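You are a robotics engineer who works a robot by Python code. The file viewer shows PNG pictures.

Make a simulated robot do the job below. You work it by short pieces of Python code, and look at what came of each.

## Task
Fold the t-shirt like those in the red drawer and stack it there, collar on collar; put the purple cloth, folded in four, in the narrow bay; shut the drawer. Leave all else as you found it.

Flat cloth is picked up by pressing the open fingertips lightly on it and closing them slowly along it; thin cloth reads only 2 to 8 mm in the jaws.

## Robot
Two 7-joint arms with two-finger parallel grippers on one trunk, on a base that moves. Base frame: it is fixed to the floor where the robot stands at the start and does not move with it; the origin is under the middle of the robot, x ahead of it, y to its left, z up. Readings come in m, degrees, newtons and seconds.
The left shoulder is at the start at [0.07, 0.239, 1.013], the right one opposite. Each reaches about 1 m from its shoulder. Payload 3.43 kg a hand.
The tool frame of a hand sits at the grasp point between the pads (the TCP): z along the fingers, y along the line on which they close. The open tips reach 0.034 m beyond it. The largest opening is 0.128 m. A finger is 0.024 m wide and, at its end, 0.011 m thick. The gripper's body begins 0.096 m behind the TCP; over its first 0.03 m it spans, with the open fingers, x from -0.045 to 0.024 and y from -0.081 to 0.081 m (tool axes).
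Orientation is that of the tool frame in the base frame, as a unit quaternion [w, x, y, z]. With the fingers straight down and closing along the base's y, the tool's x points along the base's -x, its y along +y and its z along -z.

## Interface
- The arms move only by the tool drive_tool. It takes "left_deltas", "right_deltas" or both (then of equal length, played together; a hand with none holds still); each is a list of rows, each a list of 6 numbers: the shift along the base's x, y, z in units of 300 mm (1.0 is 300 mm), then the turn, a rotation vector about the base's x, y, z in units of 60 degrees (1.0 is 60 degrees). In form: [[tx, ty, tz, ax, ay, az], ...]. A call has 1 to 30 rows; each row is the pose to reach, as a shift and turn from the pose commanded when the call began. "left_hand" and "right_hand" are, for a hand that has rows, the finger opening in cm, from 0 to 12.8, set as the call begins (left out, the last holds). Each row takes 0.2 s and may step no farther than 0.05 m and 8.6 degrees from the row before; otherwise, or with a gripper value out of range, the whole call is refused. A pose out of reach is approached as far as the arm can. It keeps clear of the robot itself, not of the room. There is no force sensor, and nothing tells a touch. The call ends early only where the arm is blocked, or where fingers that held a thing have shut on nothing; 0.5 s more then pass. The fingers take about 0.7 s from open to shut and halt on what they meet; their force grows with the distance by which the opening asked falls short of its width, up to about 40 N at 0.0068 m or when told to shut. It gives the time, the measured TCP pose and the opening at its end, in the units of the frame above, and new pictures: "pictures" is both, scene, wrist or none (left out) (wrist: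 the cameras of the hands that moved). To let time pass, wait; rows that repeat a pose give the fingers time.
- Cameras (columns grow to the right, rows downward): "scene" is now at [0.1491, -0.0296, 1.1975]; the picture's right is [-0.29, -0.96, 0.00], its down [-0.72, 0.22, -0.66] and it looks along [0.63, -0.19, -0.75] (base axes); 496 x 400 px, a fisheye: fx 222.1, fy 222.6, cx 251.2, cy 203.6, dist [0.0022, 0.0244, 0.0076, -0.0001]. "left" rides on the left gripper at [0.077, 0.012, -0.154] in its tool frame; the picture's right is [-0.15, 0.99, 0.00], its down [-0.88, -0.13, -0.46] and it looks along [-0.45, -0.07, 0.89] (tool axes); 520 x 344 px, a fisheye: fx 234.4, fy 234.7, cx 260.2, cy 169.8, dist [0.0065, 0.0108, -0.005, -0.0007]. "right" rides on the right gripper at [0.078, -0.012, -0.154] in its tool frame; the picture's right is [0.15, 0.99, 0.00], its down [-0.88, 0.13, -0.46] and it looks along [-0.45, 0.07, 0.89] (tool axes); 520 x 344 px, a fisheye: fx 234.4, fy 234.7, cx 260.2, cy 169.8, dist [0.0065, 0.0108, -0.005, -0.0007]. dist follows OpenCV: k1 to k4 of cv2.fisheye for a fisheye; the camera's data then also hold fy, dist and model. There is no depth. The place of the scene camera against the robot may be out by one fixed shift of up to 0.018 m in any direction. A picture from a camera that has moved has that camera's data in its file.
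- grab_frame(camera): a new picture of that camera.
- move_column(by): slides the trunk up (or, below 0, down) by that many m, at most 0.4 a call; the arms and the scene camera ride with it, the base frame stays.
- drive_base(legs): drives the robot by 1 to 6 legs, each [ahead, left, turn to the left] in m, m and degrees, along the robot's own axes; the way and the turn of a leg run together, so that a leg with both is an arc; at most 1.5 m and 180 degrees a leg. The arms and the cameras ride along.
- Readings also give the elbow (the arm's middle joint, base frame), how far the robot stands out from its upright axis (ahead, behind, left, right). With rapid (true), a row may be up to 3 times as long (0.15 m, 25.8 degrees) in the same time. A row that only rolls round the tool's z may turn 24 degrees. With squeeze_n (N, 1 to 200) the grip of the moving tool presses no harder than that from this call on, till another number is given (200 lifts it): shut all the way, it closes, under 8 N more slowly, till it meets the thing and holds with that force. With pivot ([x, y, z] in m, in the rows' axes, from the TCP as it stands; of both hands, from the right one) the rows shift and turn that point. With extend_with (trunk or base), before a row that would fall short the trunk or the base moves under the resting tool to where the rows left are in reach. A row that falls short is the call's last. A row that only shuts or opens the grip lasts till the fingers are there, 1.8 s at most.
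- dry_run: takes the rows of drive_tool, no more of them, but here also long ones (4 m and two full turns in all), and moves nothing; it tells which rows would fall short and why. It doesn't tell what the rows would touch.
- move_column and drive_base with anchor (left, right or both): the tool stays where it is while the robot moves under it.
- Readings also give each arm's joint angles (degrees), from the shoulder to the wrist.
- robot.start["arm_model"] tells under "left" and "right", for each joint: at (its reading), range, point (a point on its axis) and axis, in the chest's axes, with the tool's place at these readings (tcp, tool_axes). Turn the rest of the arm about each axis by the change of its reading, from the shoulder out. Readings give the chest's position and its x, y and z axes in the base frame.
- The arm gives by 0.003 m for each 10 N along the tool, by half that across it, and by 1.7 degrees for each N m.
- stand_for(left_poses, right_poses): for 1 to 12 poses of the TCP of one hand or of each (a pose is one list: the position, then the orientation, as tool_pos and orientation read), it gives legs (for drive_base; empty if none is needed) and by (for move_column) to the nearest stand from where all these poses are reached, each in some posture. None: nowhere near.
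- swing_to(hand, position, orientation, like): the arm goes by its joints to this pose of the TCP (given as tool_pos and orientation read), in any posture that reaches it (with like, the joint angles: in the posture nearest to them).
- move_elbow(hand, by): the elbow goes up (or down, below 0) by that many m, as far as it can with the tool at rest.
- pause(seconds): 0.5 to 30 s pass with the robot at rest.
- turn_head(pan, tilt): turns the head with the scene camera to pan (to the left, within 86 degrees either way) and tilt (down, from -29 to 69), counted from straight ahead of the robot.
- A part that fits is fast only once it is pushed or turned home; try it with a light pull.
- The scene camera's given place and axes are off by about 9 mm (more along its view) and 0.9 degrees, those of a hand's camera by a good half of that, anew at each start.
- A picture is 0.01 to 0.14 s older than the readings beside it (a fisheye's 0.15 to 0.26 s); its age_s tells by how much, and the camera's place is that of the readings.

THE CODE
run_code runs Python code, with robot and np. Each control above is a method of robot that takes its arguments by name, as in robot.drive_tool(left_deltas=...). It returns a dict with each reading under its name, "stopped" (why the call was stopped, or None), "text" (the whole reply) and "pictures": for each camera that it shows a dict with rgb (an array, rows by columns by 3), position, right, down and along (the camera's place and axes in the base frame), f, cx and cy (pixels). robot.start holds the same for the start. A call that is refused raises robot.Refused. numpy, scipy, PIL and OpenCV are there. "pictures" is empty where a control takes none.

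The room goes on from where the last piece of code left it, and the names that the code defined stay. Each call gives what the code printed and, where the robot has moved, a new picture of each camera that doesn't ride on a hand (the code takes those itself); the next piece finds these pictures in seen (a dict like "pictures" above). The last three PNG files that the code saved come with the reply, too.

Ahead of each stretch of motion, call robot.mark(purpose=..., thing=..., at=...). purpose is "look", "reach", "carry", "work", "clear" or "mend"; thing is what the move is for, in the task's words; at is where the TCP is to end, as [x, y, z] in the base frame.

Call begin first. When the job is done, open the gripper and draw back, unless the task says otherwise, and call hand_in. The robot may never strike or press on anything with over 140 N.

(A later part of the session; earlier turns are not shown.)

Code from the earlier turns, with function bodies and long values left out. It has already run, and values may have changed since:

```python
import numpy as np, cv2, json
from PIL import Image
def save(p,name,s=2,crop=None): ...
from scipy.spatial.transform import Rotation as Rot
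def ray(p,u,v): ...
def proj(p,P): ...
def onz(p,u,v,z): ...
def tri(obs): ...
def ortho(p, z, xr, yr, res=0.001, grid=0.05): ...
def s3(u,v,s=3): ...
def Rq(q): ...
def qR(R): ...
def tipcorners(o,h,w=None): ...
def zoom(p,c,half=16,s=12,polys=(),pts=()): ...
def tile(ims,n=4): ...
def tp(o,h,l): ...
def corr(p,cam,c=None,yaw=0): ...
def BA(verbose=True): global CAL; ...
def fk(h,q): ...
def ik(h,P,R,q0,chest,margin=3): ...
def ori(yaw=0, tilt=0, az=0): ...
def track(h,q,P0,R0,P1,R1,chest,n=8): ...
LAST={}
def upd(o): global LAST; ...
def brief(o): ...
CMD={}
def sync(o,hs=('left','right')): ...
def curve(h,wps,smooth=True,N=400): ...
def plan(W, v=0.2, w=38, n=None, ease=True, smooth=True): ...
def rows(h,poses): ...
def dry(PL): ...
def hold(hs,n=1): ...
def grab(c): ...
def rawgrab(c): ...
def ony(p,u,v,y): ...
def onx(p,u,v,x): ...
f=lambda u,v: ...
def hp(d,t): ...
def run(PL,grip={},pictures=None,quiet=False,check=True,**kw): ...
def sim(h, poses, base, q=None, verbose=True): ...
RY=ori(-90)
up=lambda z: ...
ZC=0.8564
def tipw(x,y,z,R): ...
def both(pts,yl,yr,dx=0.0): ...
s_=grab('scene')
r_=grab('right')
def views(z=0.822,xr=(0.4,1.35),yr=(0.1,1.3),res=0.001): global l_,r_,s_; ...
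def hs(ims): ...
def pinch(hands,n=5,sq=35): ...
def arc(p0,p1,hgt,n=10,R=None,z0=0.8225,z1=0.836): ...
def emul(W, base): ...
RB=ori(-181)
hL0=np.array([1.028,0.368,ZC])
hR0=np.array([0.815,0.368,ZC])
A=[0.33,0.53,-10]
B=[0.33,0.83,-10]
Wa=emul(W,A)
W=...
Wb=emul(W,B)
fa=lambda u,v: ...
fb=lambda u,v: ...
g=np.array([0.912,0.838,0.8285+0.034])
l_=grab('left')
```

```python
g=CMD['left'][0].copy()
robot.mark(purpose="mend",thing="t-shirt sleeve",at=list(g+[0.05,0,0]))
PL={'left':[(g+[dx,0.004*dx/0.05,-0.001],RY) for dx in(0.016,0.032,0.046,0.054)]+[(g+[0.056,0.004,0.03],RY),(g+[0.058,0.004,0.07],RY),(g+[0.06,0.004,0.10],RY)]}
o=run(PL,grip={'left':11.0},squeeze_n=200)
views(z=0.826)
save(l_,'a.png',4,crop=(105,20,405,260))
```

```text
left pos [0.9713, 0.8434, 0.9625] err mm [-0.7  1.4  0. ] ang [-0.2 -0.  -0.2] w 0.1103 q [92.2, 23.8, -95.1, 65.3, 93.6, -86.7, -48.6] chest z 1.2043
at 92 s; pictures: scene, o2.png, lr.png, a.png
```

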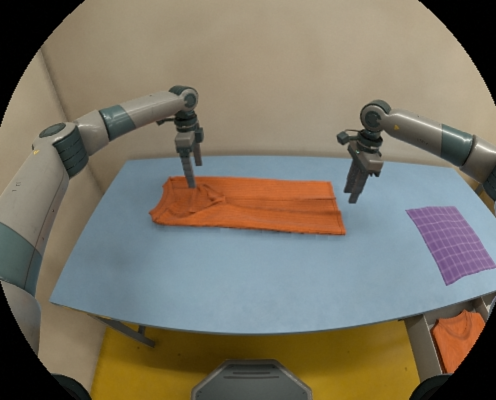

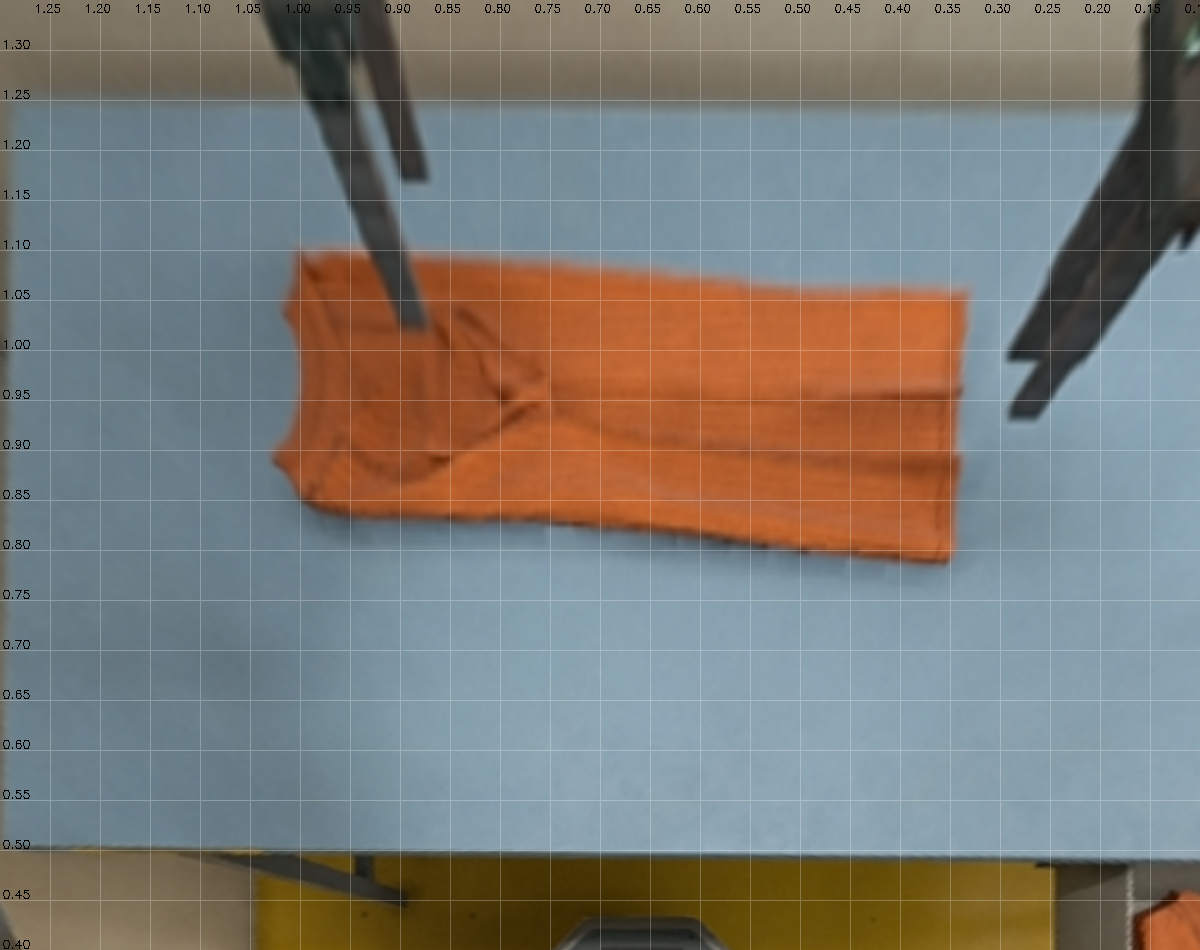

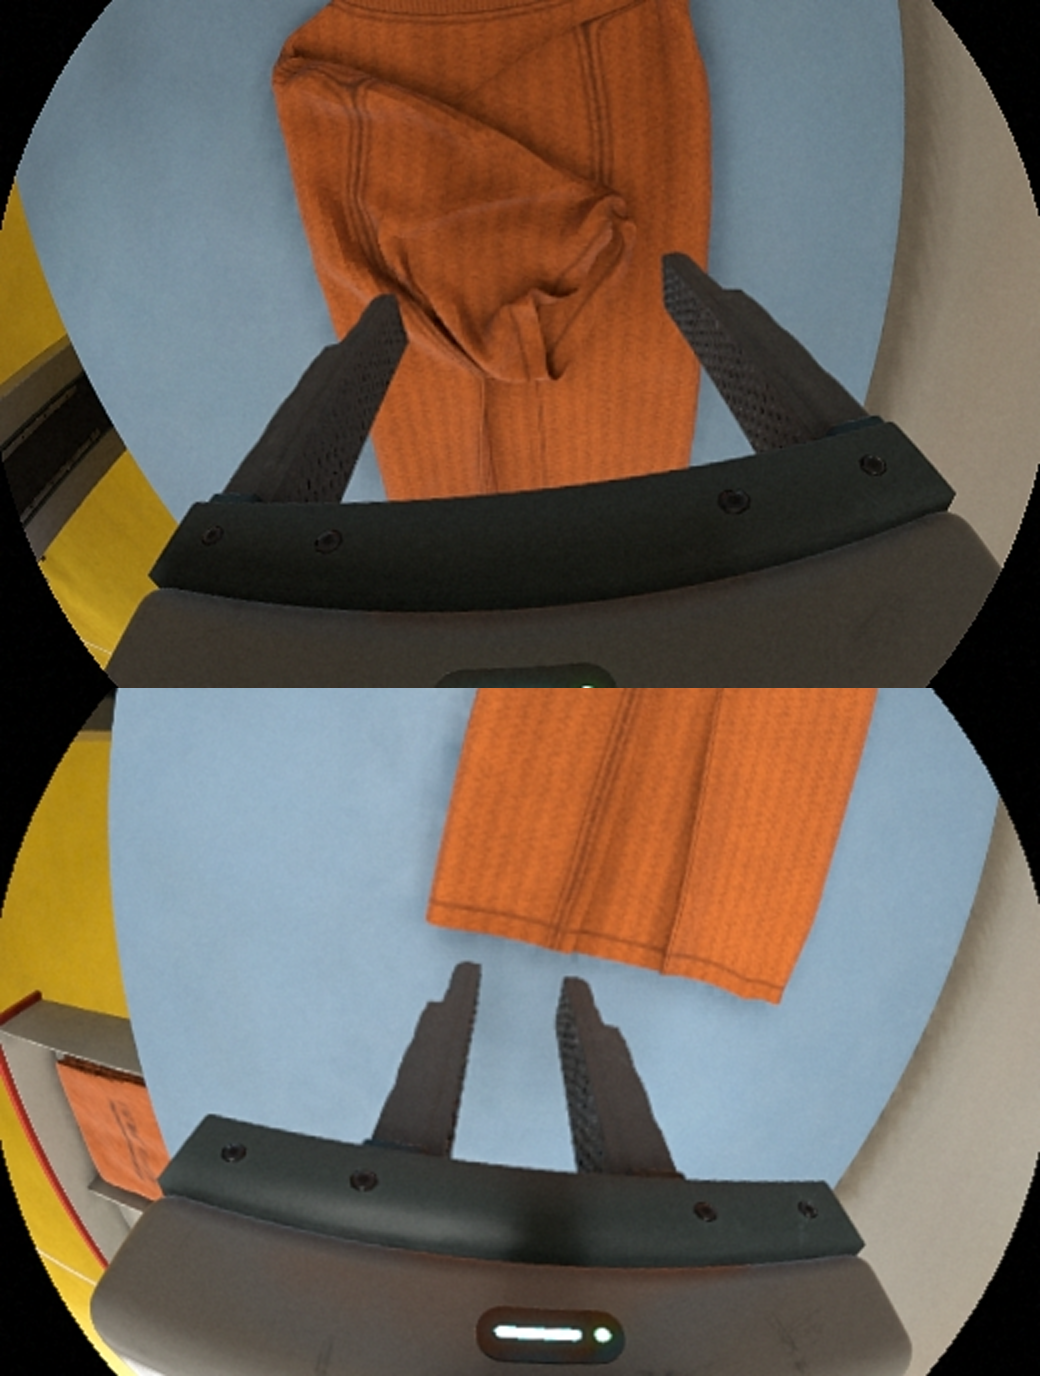

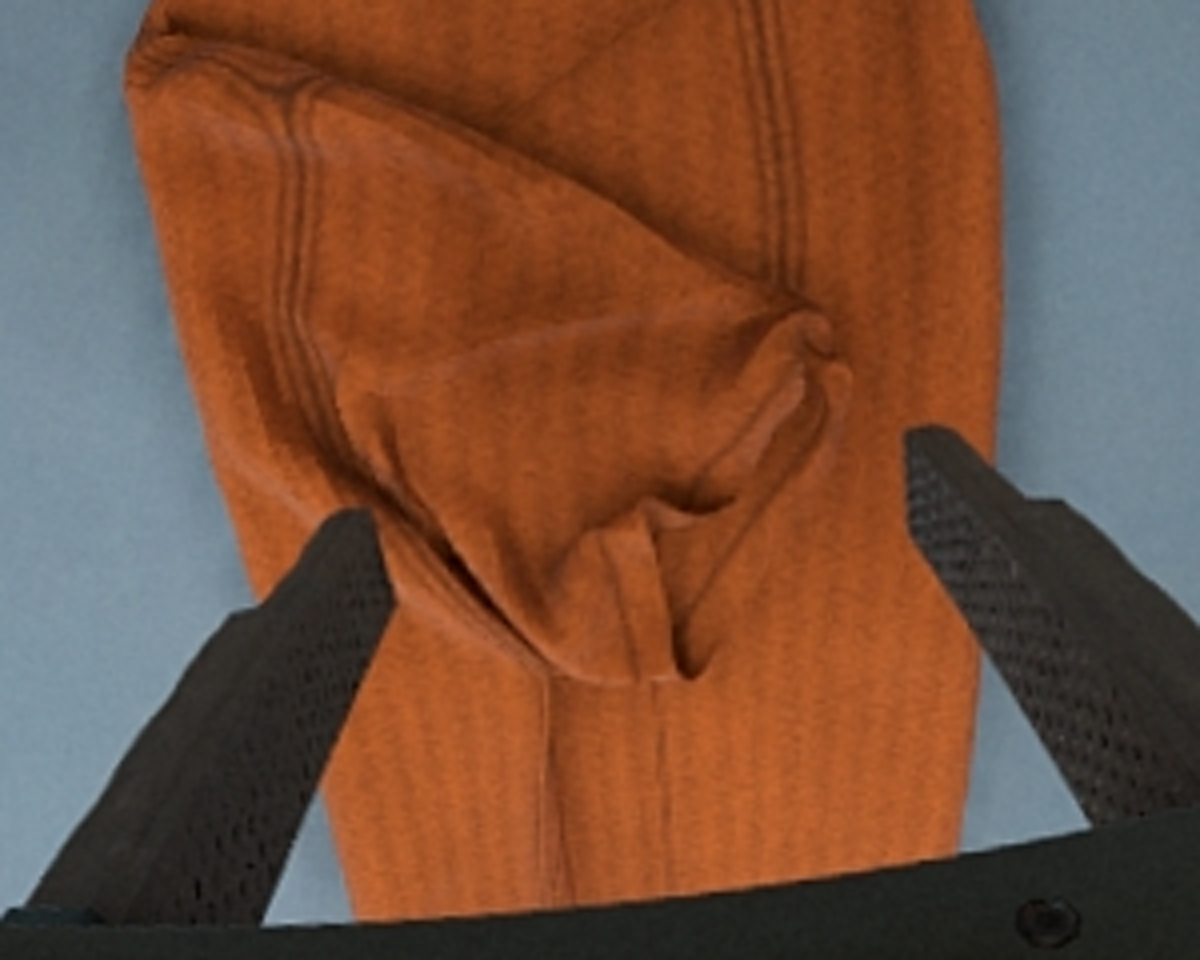

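```python
A=[0.35,0.53,-10];B=[0.35,0.83,-10]
RB=ori(-184)
hL0=np.array([1.029,0.369,ZC]);hR0=np.array([0.816,0.384,ZC])
robot.mark(purpose="reach",thing="t-shirt hem",at=list(hL0))
PL=plan(emul({'left':[(hL0+up(0.08),RB)],'right':[(hR0+up(0.08),RB)]},A))
o=run(PL,grip={'left':5.5,'right':5.5})
def leg(target,cur=None):
    b=LAST['robot x, y, heading'] if cur is None else cur
    d=Rot.from_euler('z',-b[2],degrees=True).apply([target[0]-b[0],target[1]-b[1],0]); dth=target[2]-b[2]
    return [float(d[0]),float(d[1]),float(dth)]
print(leg(A))
o=upd(robot.drive_base(legs=[leg(A)])); sync(o); brief(o)
views(z=0.826)
```

```text
left pos [0.9103, 0.621, 0.9363] err mm [-1.   1.2 -0.1] ang [ 0.  -0.1 -0.1] w 0.0551 q [89.5, 4.5, -94.4, 66.1, 90.9, -85.6, -112.7] chest z 1.2064
right pos [0.6981, 0.5989, 0.9364] err mm [-0.7 -0.2  0. ] ang [0.  0.  0.1] w 0.0547 q [90.7, 26.0, -96.2, 120.2, -92.7, 84.6, 88.5] chest z 1.2064
[0.13594127466354247, -0.1343542326942151, -9.6]
t 96.8 stopped None base [0.3398, 0.5143, -9.6] chest [0.3448, 0.514, 1.2063]
  left [1.0169, 0.358, 0.9358] [-0.002, 0.999, -0.035, -0.002] w 0.0551 [89.4, 4.2, -94.3, 65.4, 91.1, -85.8, -113.0]
  right [0.8038, 0.3721, 0.9357] [-0.001, 0.999, -0.034, -0.001] w 0.0547 [90.7, 26.0, -96.2, 120.2, -92.7, 84.6, 88.3]
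at 97 s; pictures: scene, s.png, o2.png, lr.png
```

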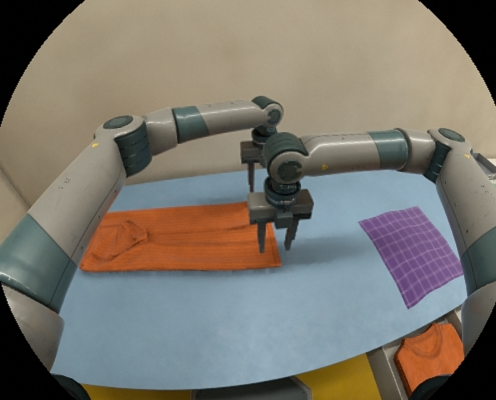

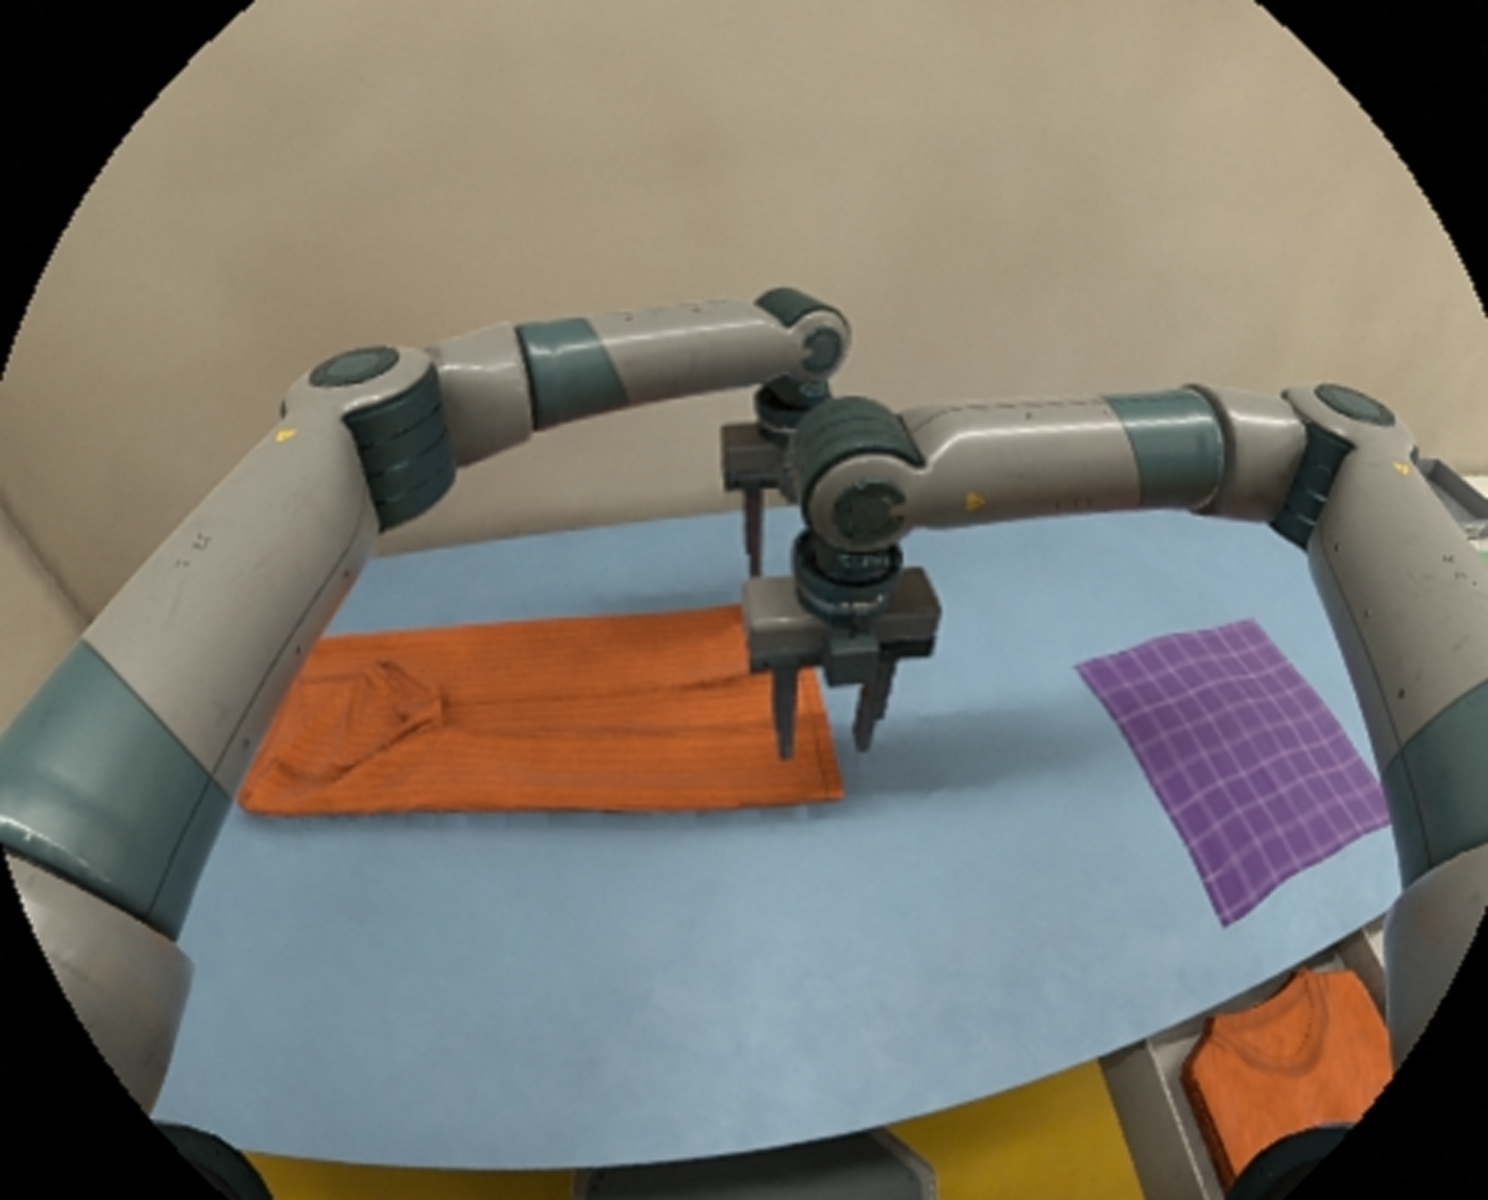

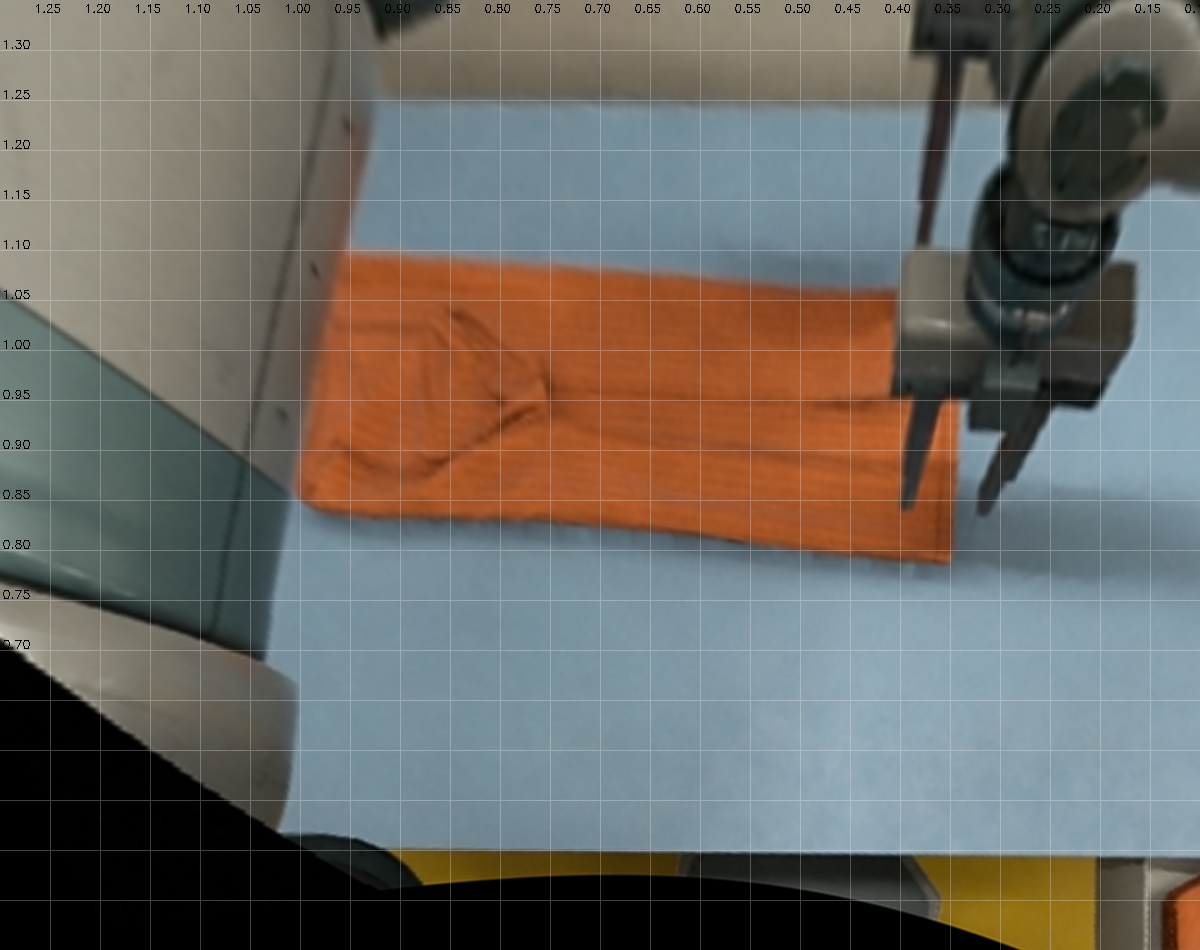

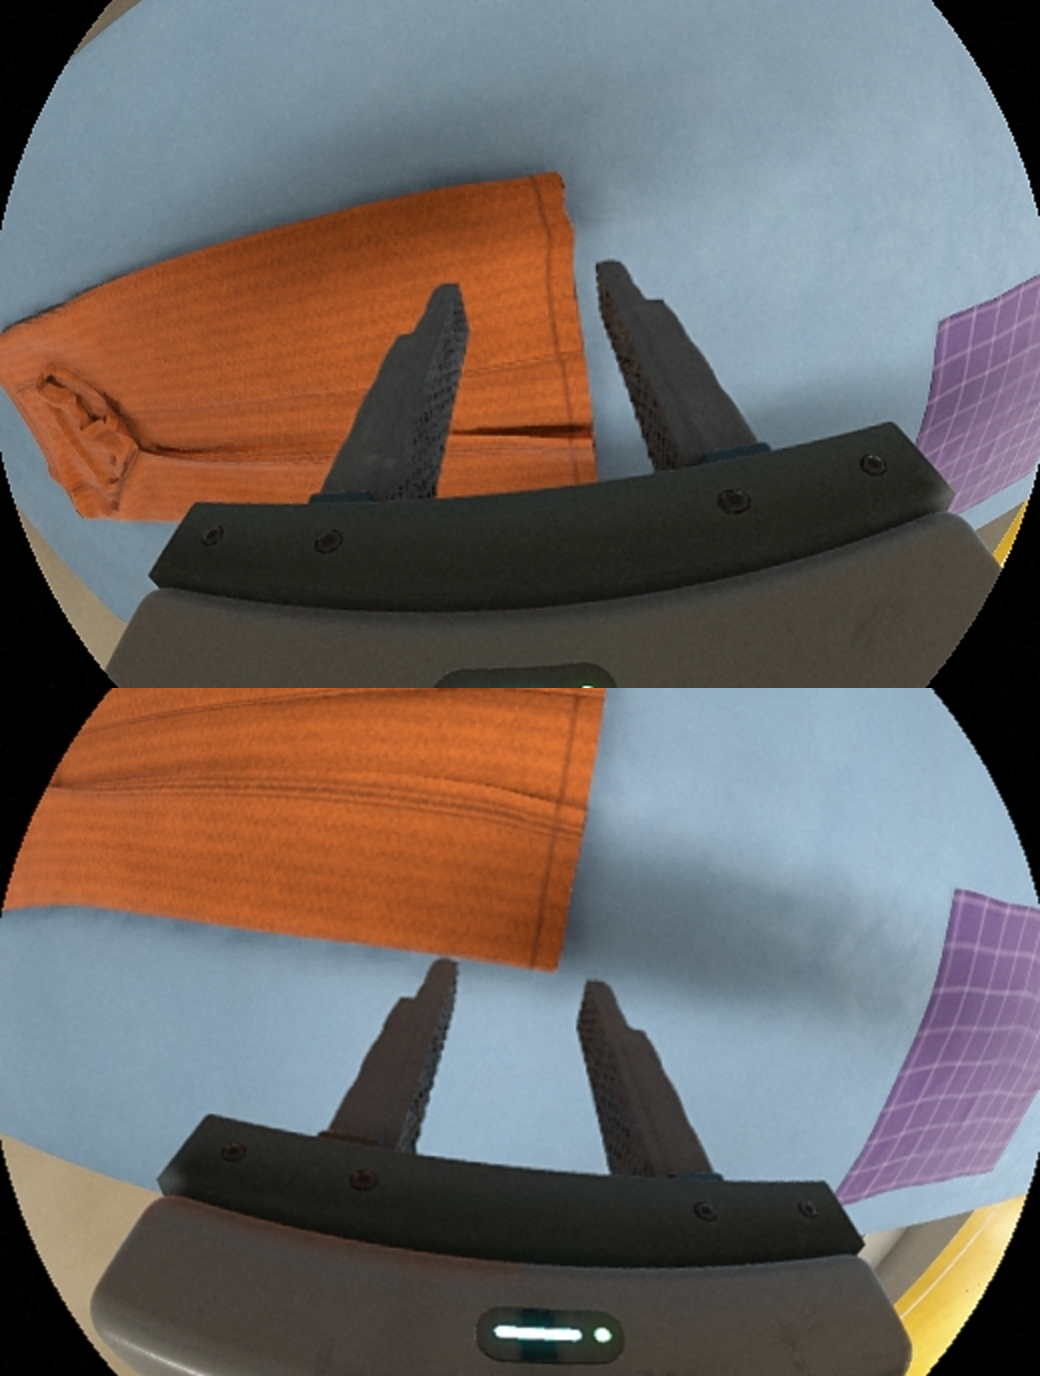

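```python
cf=onz(l_,*s3(560,173,2),0.827); cn=onz(r_,*s3(558,970-688,2),0.827); print(cf,cn)
u=(cf-cn)/np.linalg.norm(cf-cn); nrm=np.array([-u[1],u[0],0])
hL0=cf-u*0.027+nrm*0.041; hR0=cn+u*0.027+nrm*0.041; hL0[2]=hR0[2]=ZC
print(hL0,hR0,np.degrees(np.arctan2(u[1],u[0])))
o=run(plan({'left':[(hL0+up(0.03),RB),(hL0,RB)],'right':[(hR0+up(0.03),RB),(hR0,RB)]},v=0.1))
```

```text
[1.05433448 0.33277186 0.827     ] [0.78771604 0.34803103 0.827     ]
[1.02972128 0.37524762 0.8564    ] [0.81701462 0.3874213  0.8564    ] -3.275591738008442
left pos [1.0291, 0.3766, 0.8595] err mm [-0.6  1.4  3.1] ang [ 0.1 -0.  -0. ] w 0.0551 q [83.0, 4.9, -95.7, 62.3, 86.5, -81.2, -116.2] chest z 1.2068
right pos [0.8165, 0.389, 0.8594] err mm [-0.5  1.6  3. ] ang [-0.1 -0.1  0.2] w 0.0547 q [83.6, 22.9, -100.1, 114.6, -101.1, 81.2, 87.2] chest z 1.2068
at 98 s; pictures: scene
```

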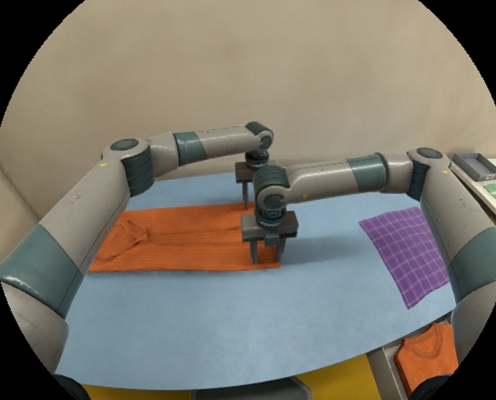

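```python
robot.mark(purpose="work",thing="t-shirt hem",at=list(hL0))
PL={h:[(CMD[h][0]+up(0.001),RB)]*7 for h in CMD}
o=run(PL,grip={'left':0,'right':0},squeeze_n=7,check=False)
o=run(hold(['left','right'],2),grip={'left':0,'right':0},squeeze_n=38,check=False)
views(z=0.826)
```

```text
left pos [1.0294, 0.3768, 0.8595] err mm [-0.3  1.6  2.1] ang [-0.3 -0.1 -0. ] w 0.0241 q [83.9, 5.1, -97.2, 62.7, 87.9, -79.9, -116.1] chest z 1.2059
right pos [0.8166, 0.3891, 0.8596] err mm [-0.4  1.7  2.2] ang [-0.  -0.2  0.3] w 0.0252 q [83.6, 23.0, -100.0, 114.8, -101.1, 81.2, 87.1] chest z 1.2059
left pos [1.0292, 0.3769, 0.8597] err mm [-0.5  1.7  2.3] ang [-0.2 -0.2 -0. ] w 0.0075 q [83.9, 5.1, -97.3, 62.8, 87.9, -79.9, -116.0] chest z 1.2059
right pos [0.8169, 0.3893, 0.8596] err mm [-0.1  1.9  2.2] ang [ 0.1 -0.2 -0. ] w 0.0075 q [83.6, 23.1, -100.0, 114.8, -101.2, 81.2, 87.3] chest z 1.2059
at 102 s; pictures: scene, s.png, o2.png, lr.png
```

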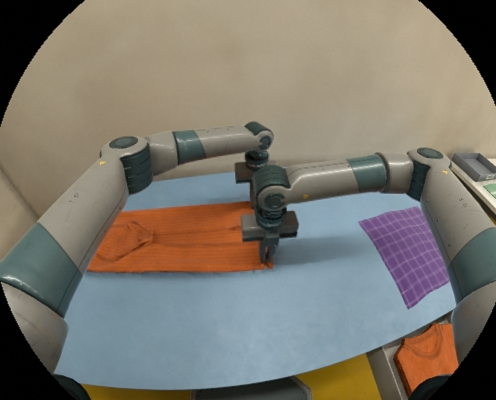

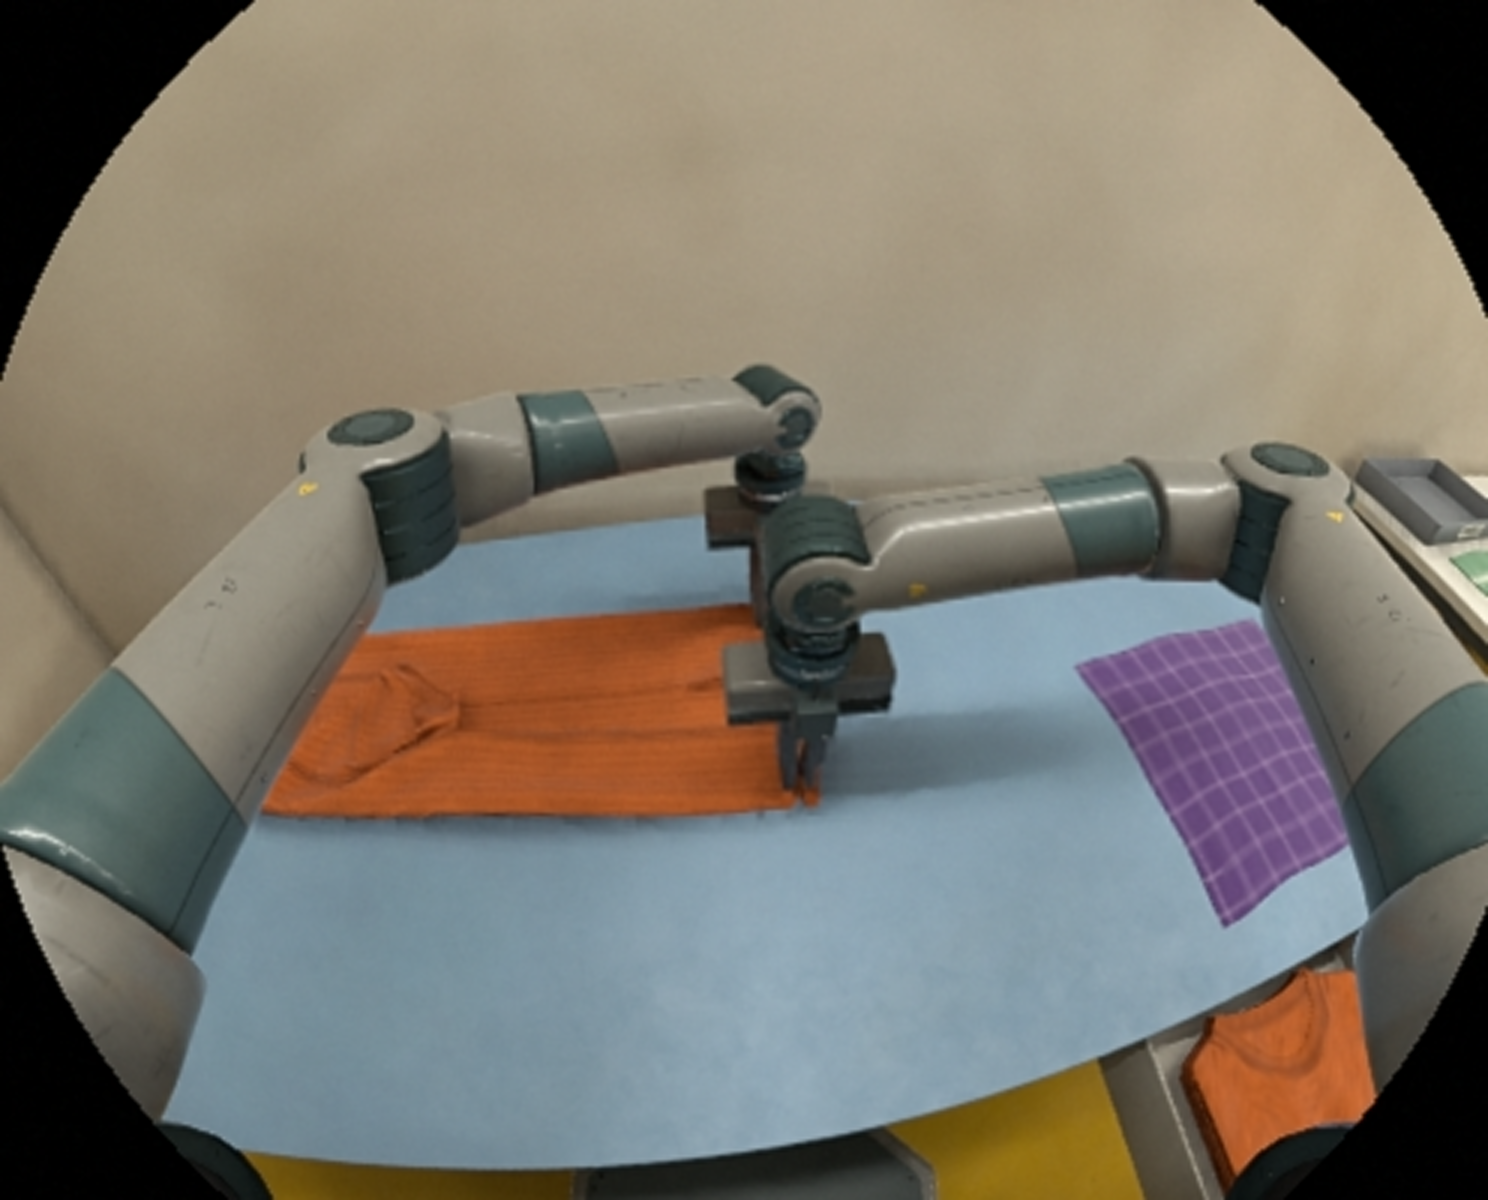

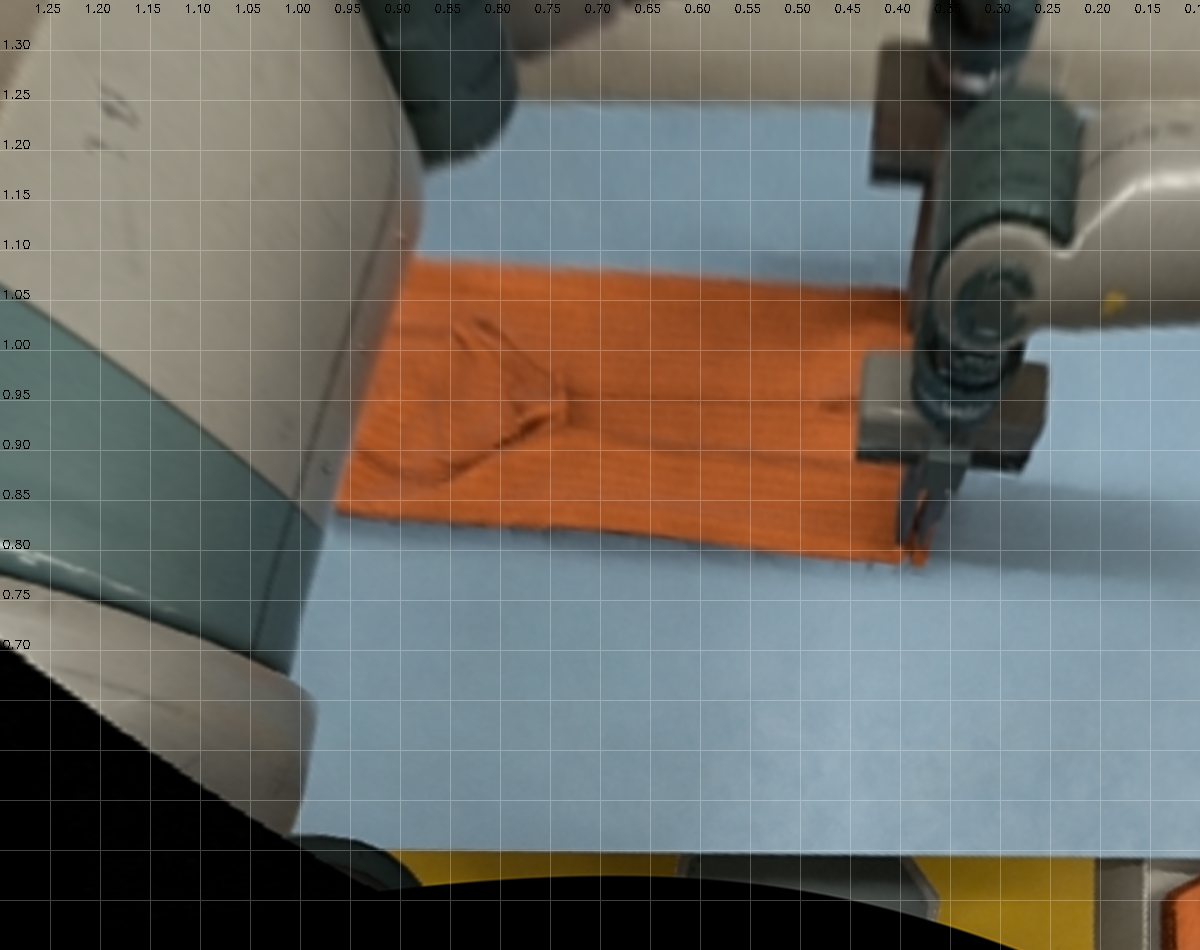

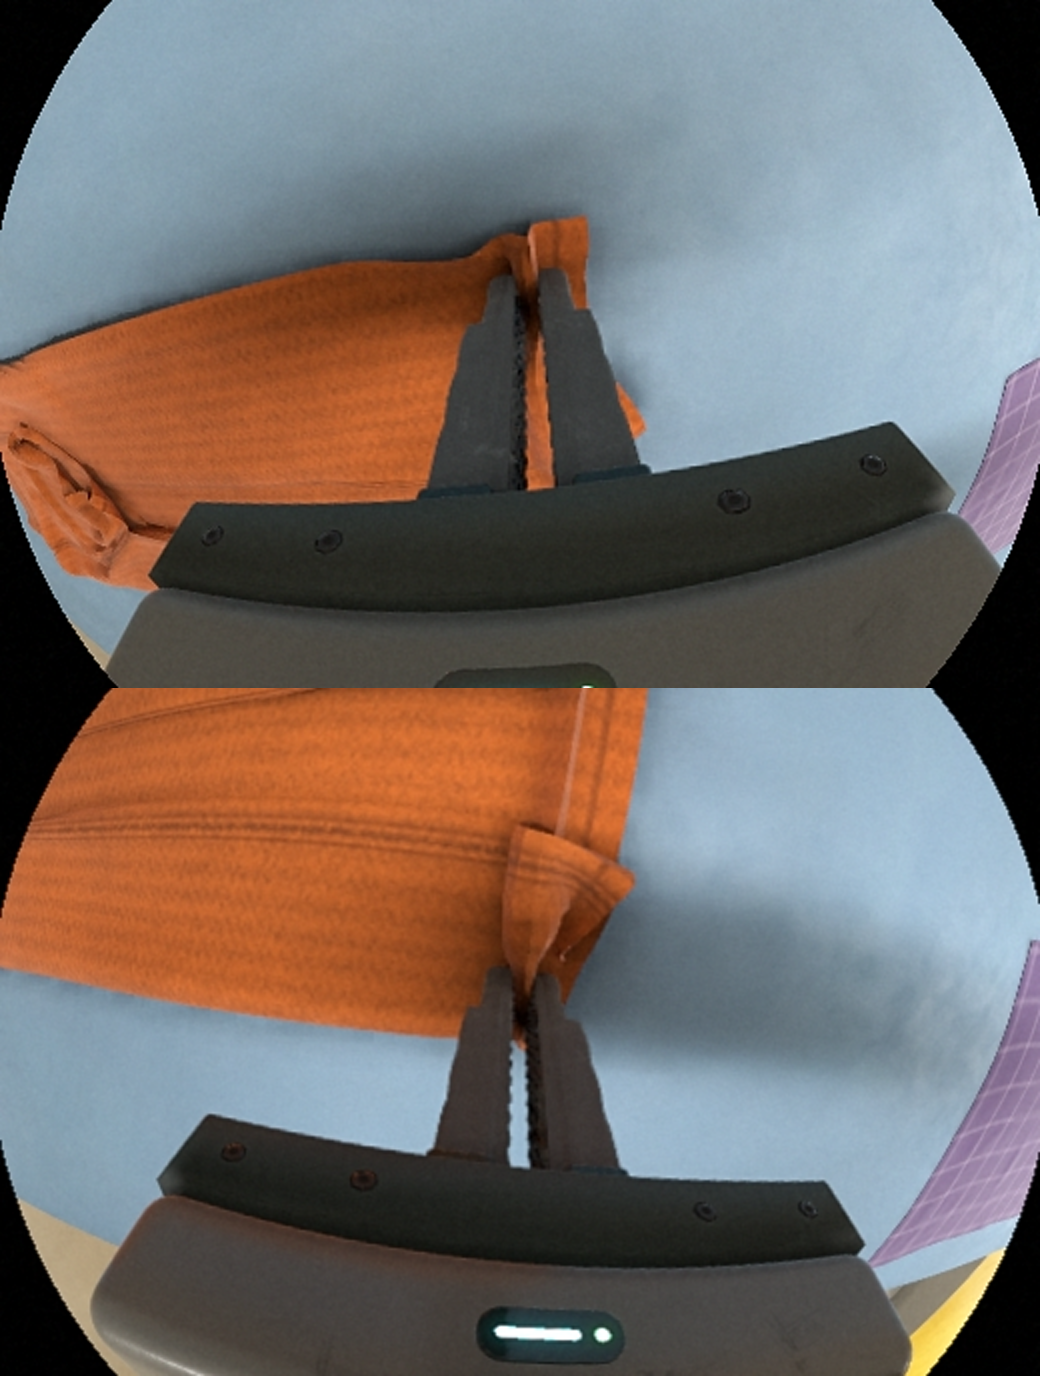

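```python
robot.mark(purpose="work",thing="t-shirt hem",at=[1.065,0.90,0.875])
W={h:[(CMD[h][0]+[0.002,0.03,0.085],RB),(CMD[h][0]+[0.008,0.125,0.175],RB)] for h in CMD}
o=run(plan(W,v=0.16))
b=LAST['robot x, y, heading']
o=upd(robot.drive_base(legs=[leg([b[0]+0.02,b[1]+0.28,b[2]])])); sync(o); brief(o)
views(z=0.826)
```

```text
left pos [1.0365, 0.5017, 1.0331] err mm [-1.2  1.5  0.7] ang [-0.1 -0.1 -0. ] w 0.0075 q [96.8, 22.0, -91.0, 79.6, 95.6, -92.4, -116.6] chest z 1.206
right pos [0.8245, 0.5137, 1.0323] err mm [-0.5  1.3 -0.1] ang [-0.1 -0.1 -0. ] w 0.0073 q [98.0, 6.9, -88.8, 106.0, -82.1, 89.9, 93.4] chest z 1.206
t 107.3 stopped None base [0.3581, 0.7962, -9.6] chest [0.3648, 0.7982, 1.206]
  left [1.0574, 0.7849, 1.0329] [0.002, 0.999, -0.034, 0.001] w 0.0075 [96.8, 22.0, -91.0, 79.5, 95.6, -92.4, -116.7]
  right [0.8451, 0.797, 1.0323] [0.001, 0.999, -0.033, 0.001] w 0.0073 [98.0, 6.8, -88.8, 105.9, -82.1, 90.0, 93.4]
at 108 s; pictures: scene, s.png, o2.png, lr.png
```

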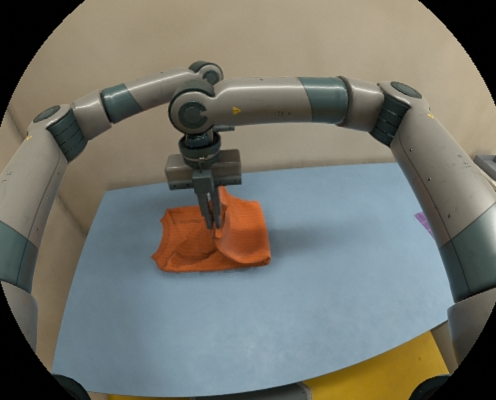

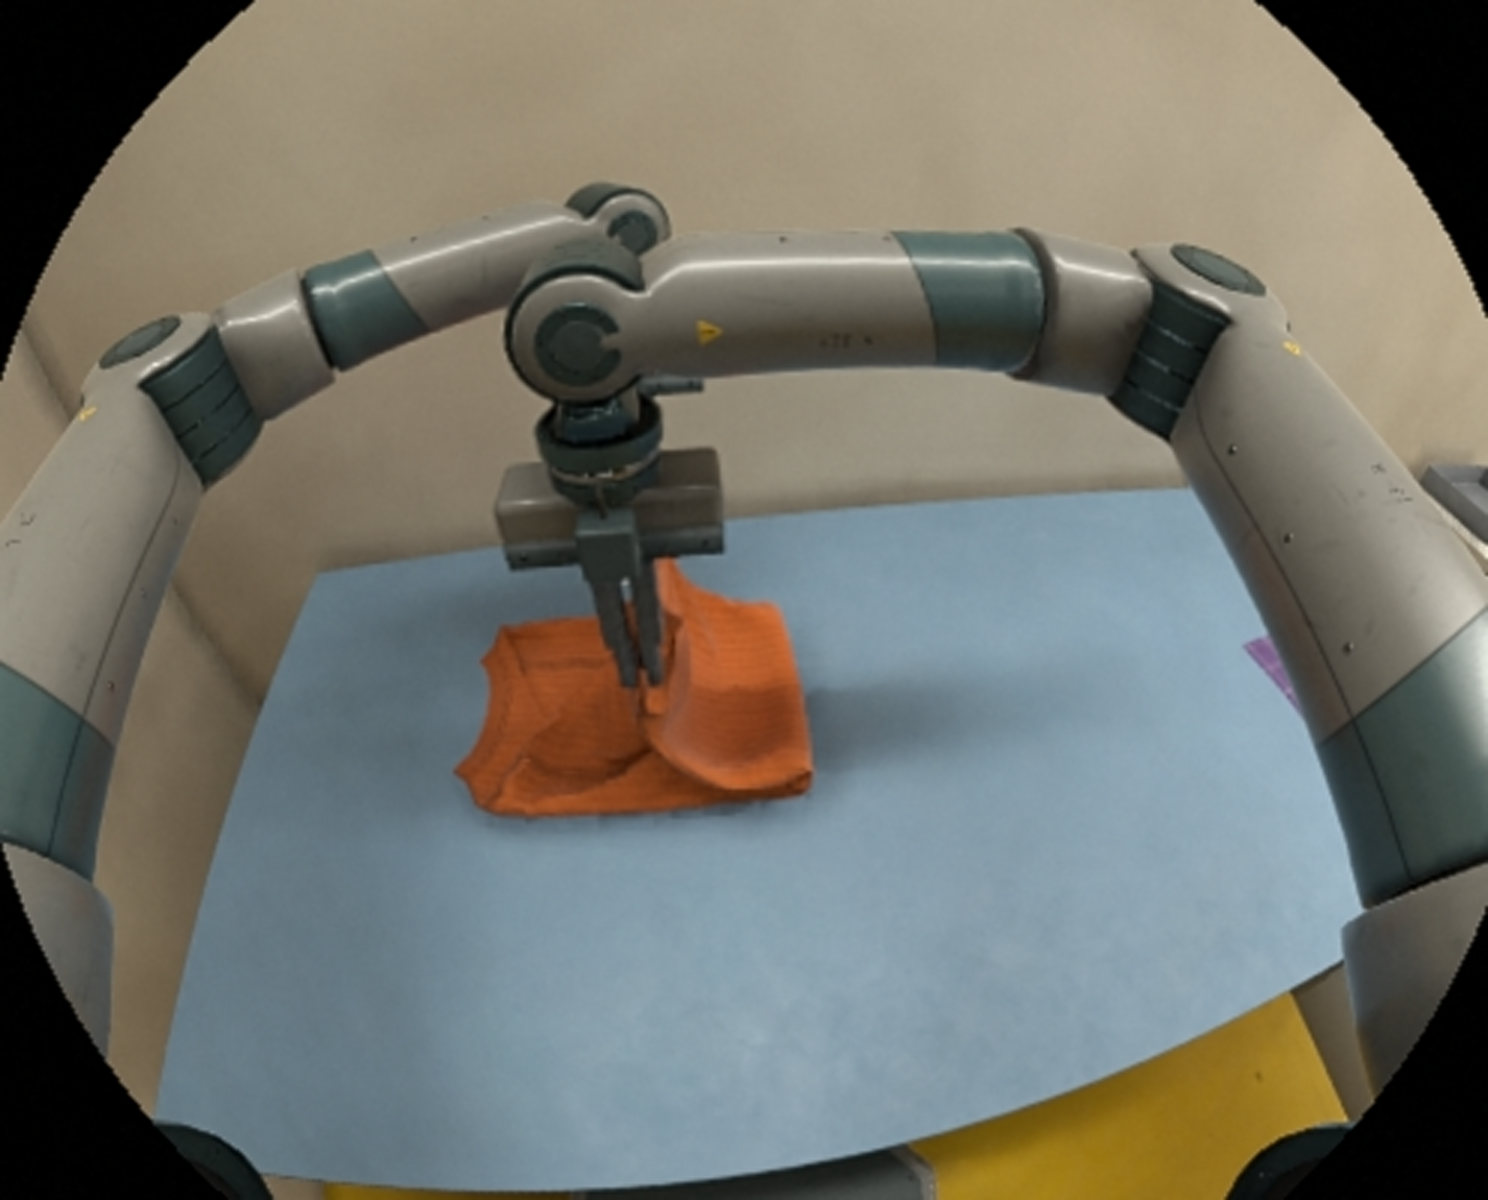

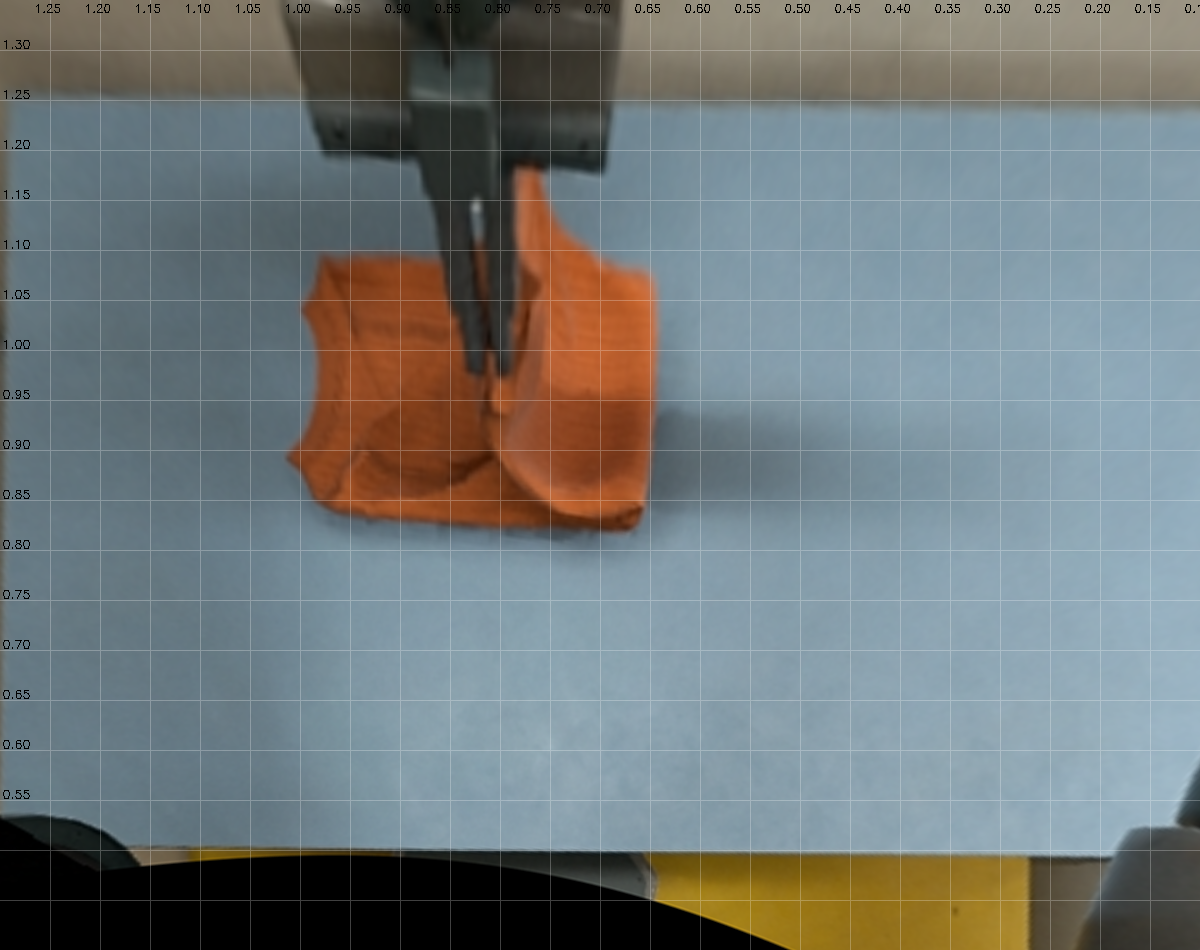

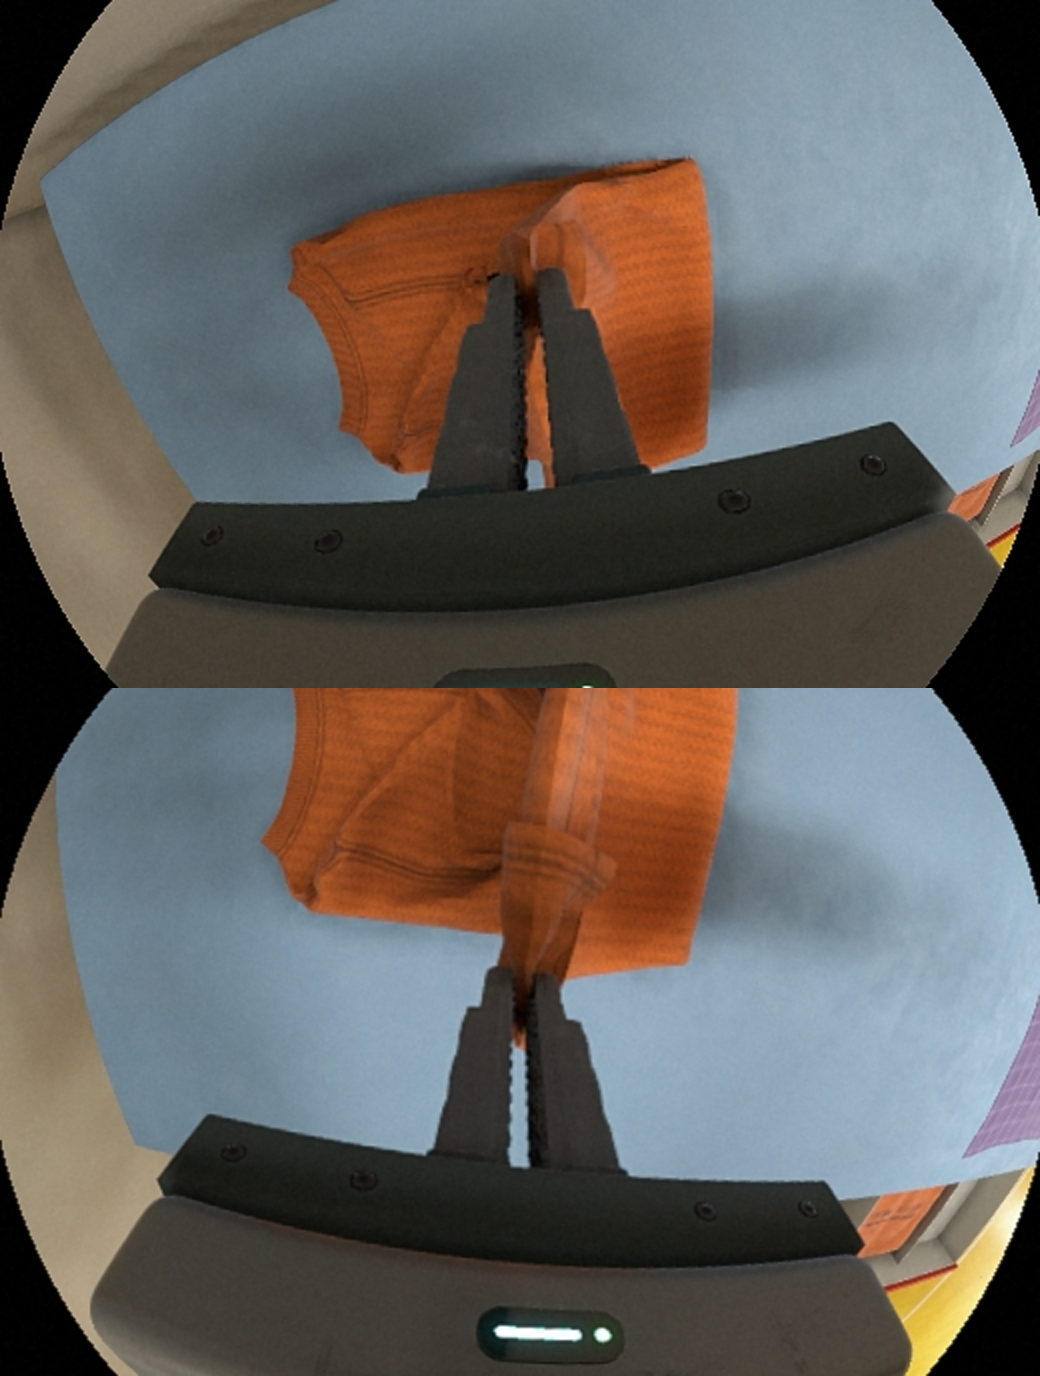

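```python
W={'left':[tipw(1.061,0.865,0.915,RB),tipw(1.063,0.897,0.843,RB)],'right':[tipw(0.849,0.877,0.915,RB),tipw(0.851,0.908,0.843,RB)]}
o=run(plan(W,v=0.14))
views(z=0.83,xr=(0.7,1.2),yr=(0.55,1.1),res=0.0006)
```

```text
left pos [1.0628, 0.8962, 0.8774] err mm [-0.2 -0.8  0.4] ang [-0.2 -0.1  0.1] w 0.0075 q [84.8, 34.5, -95.3, 85.6, 86.1, -81.2, -122.7] chest z 1.2049
right pos [0.8507, 0.9068, 0.8776] err mm [-0.3 -1.2  0.6] ang [-0.2 -0.1  0.1] w 0.0073 q [85.7, -8.6, -99.2, 90.8, -94.8, 81.6, 94.3] chest z 1.2049
at 111 s; pictures: scene, s.png, o2.png, lr.png
```

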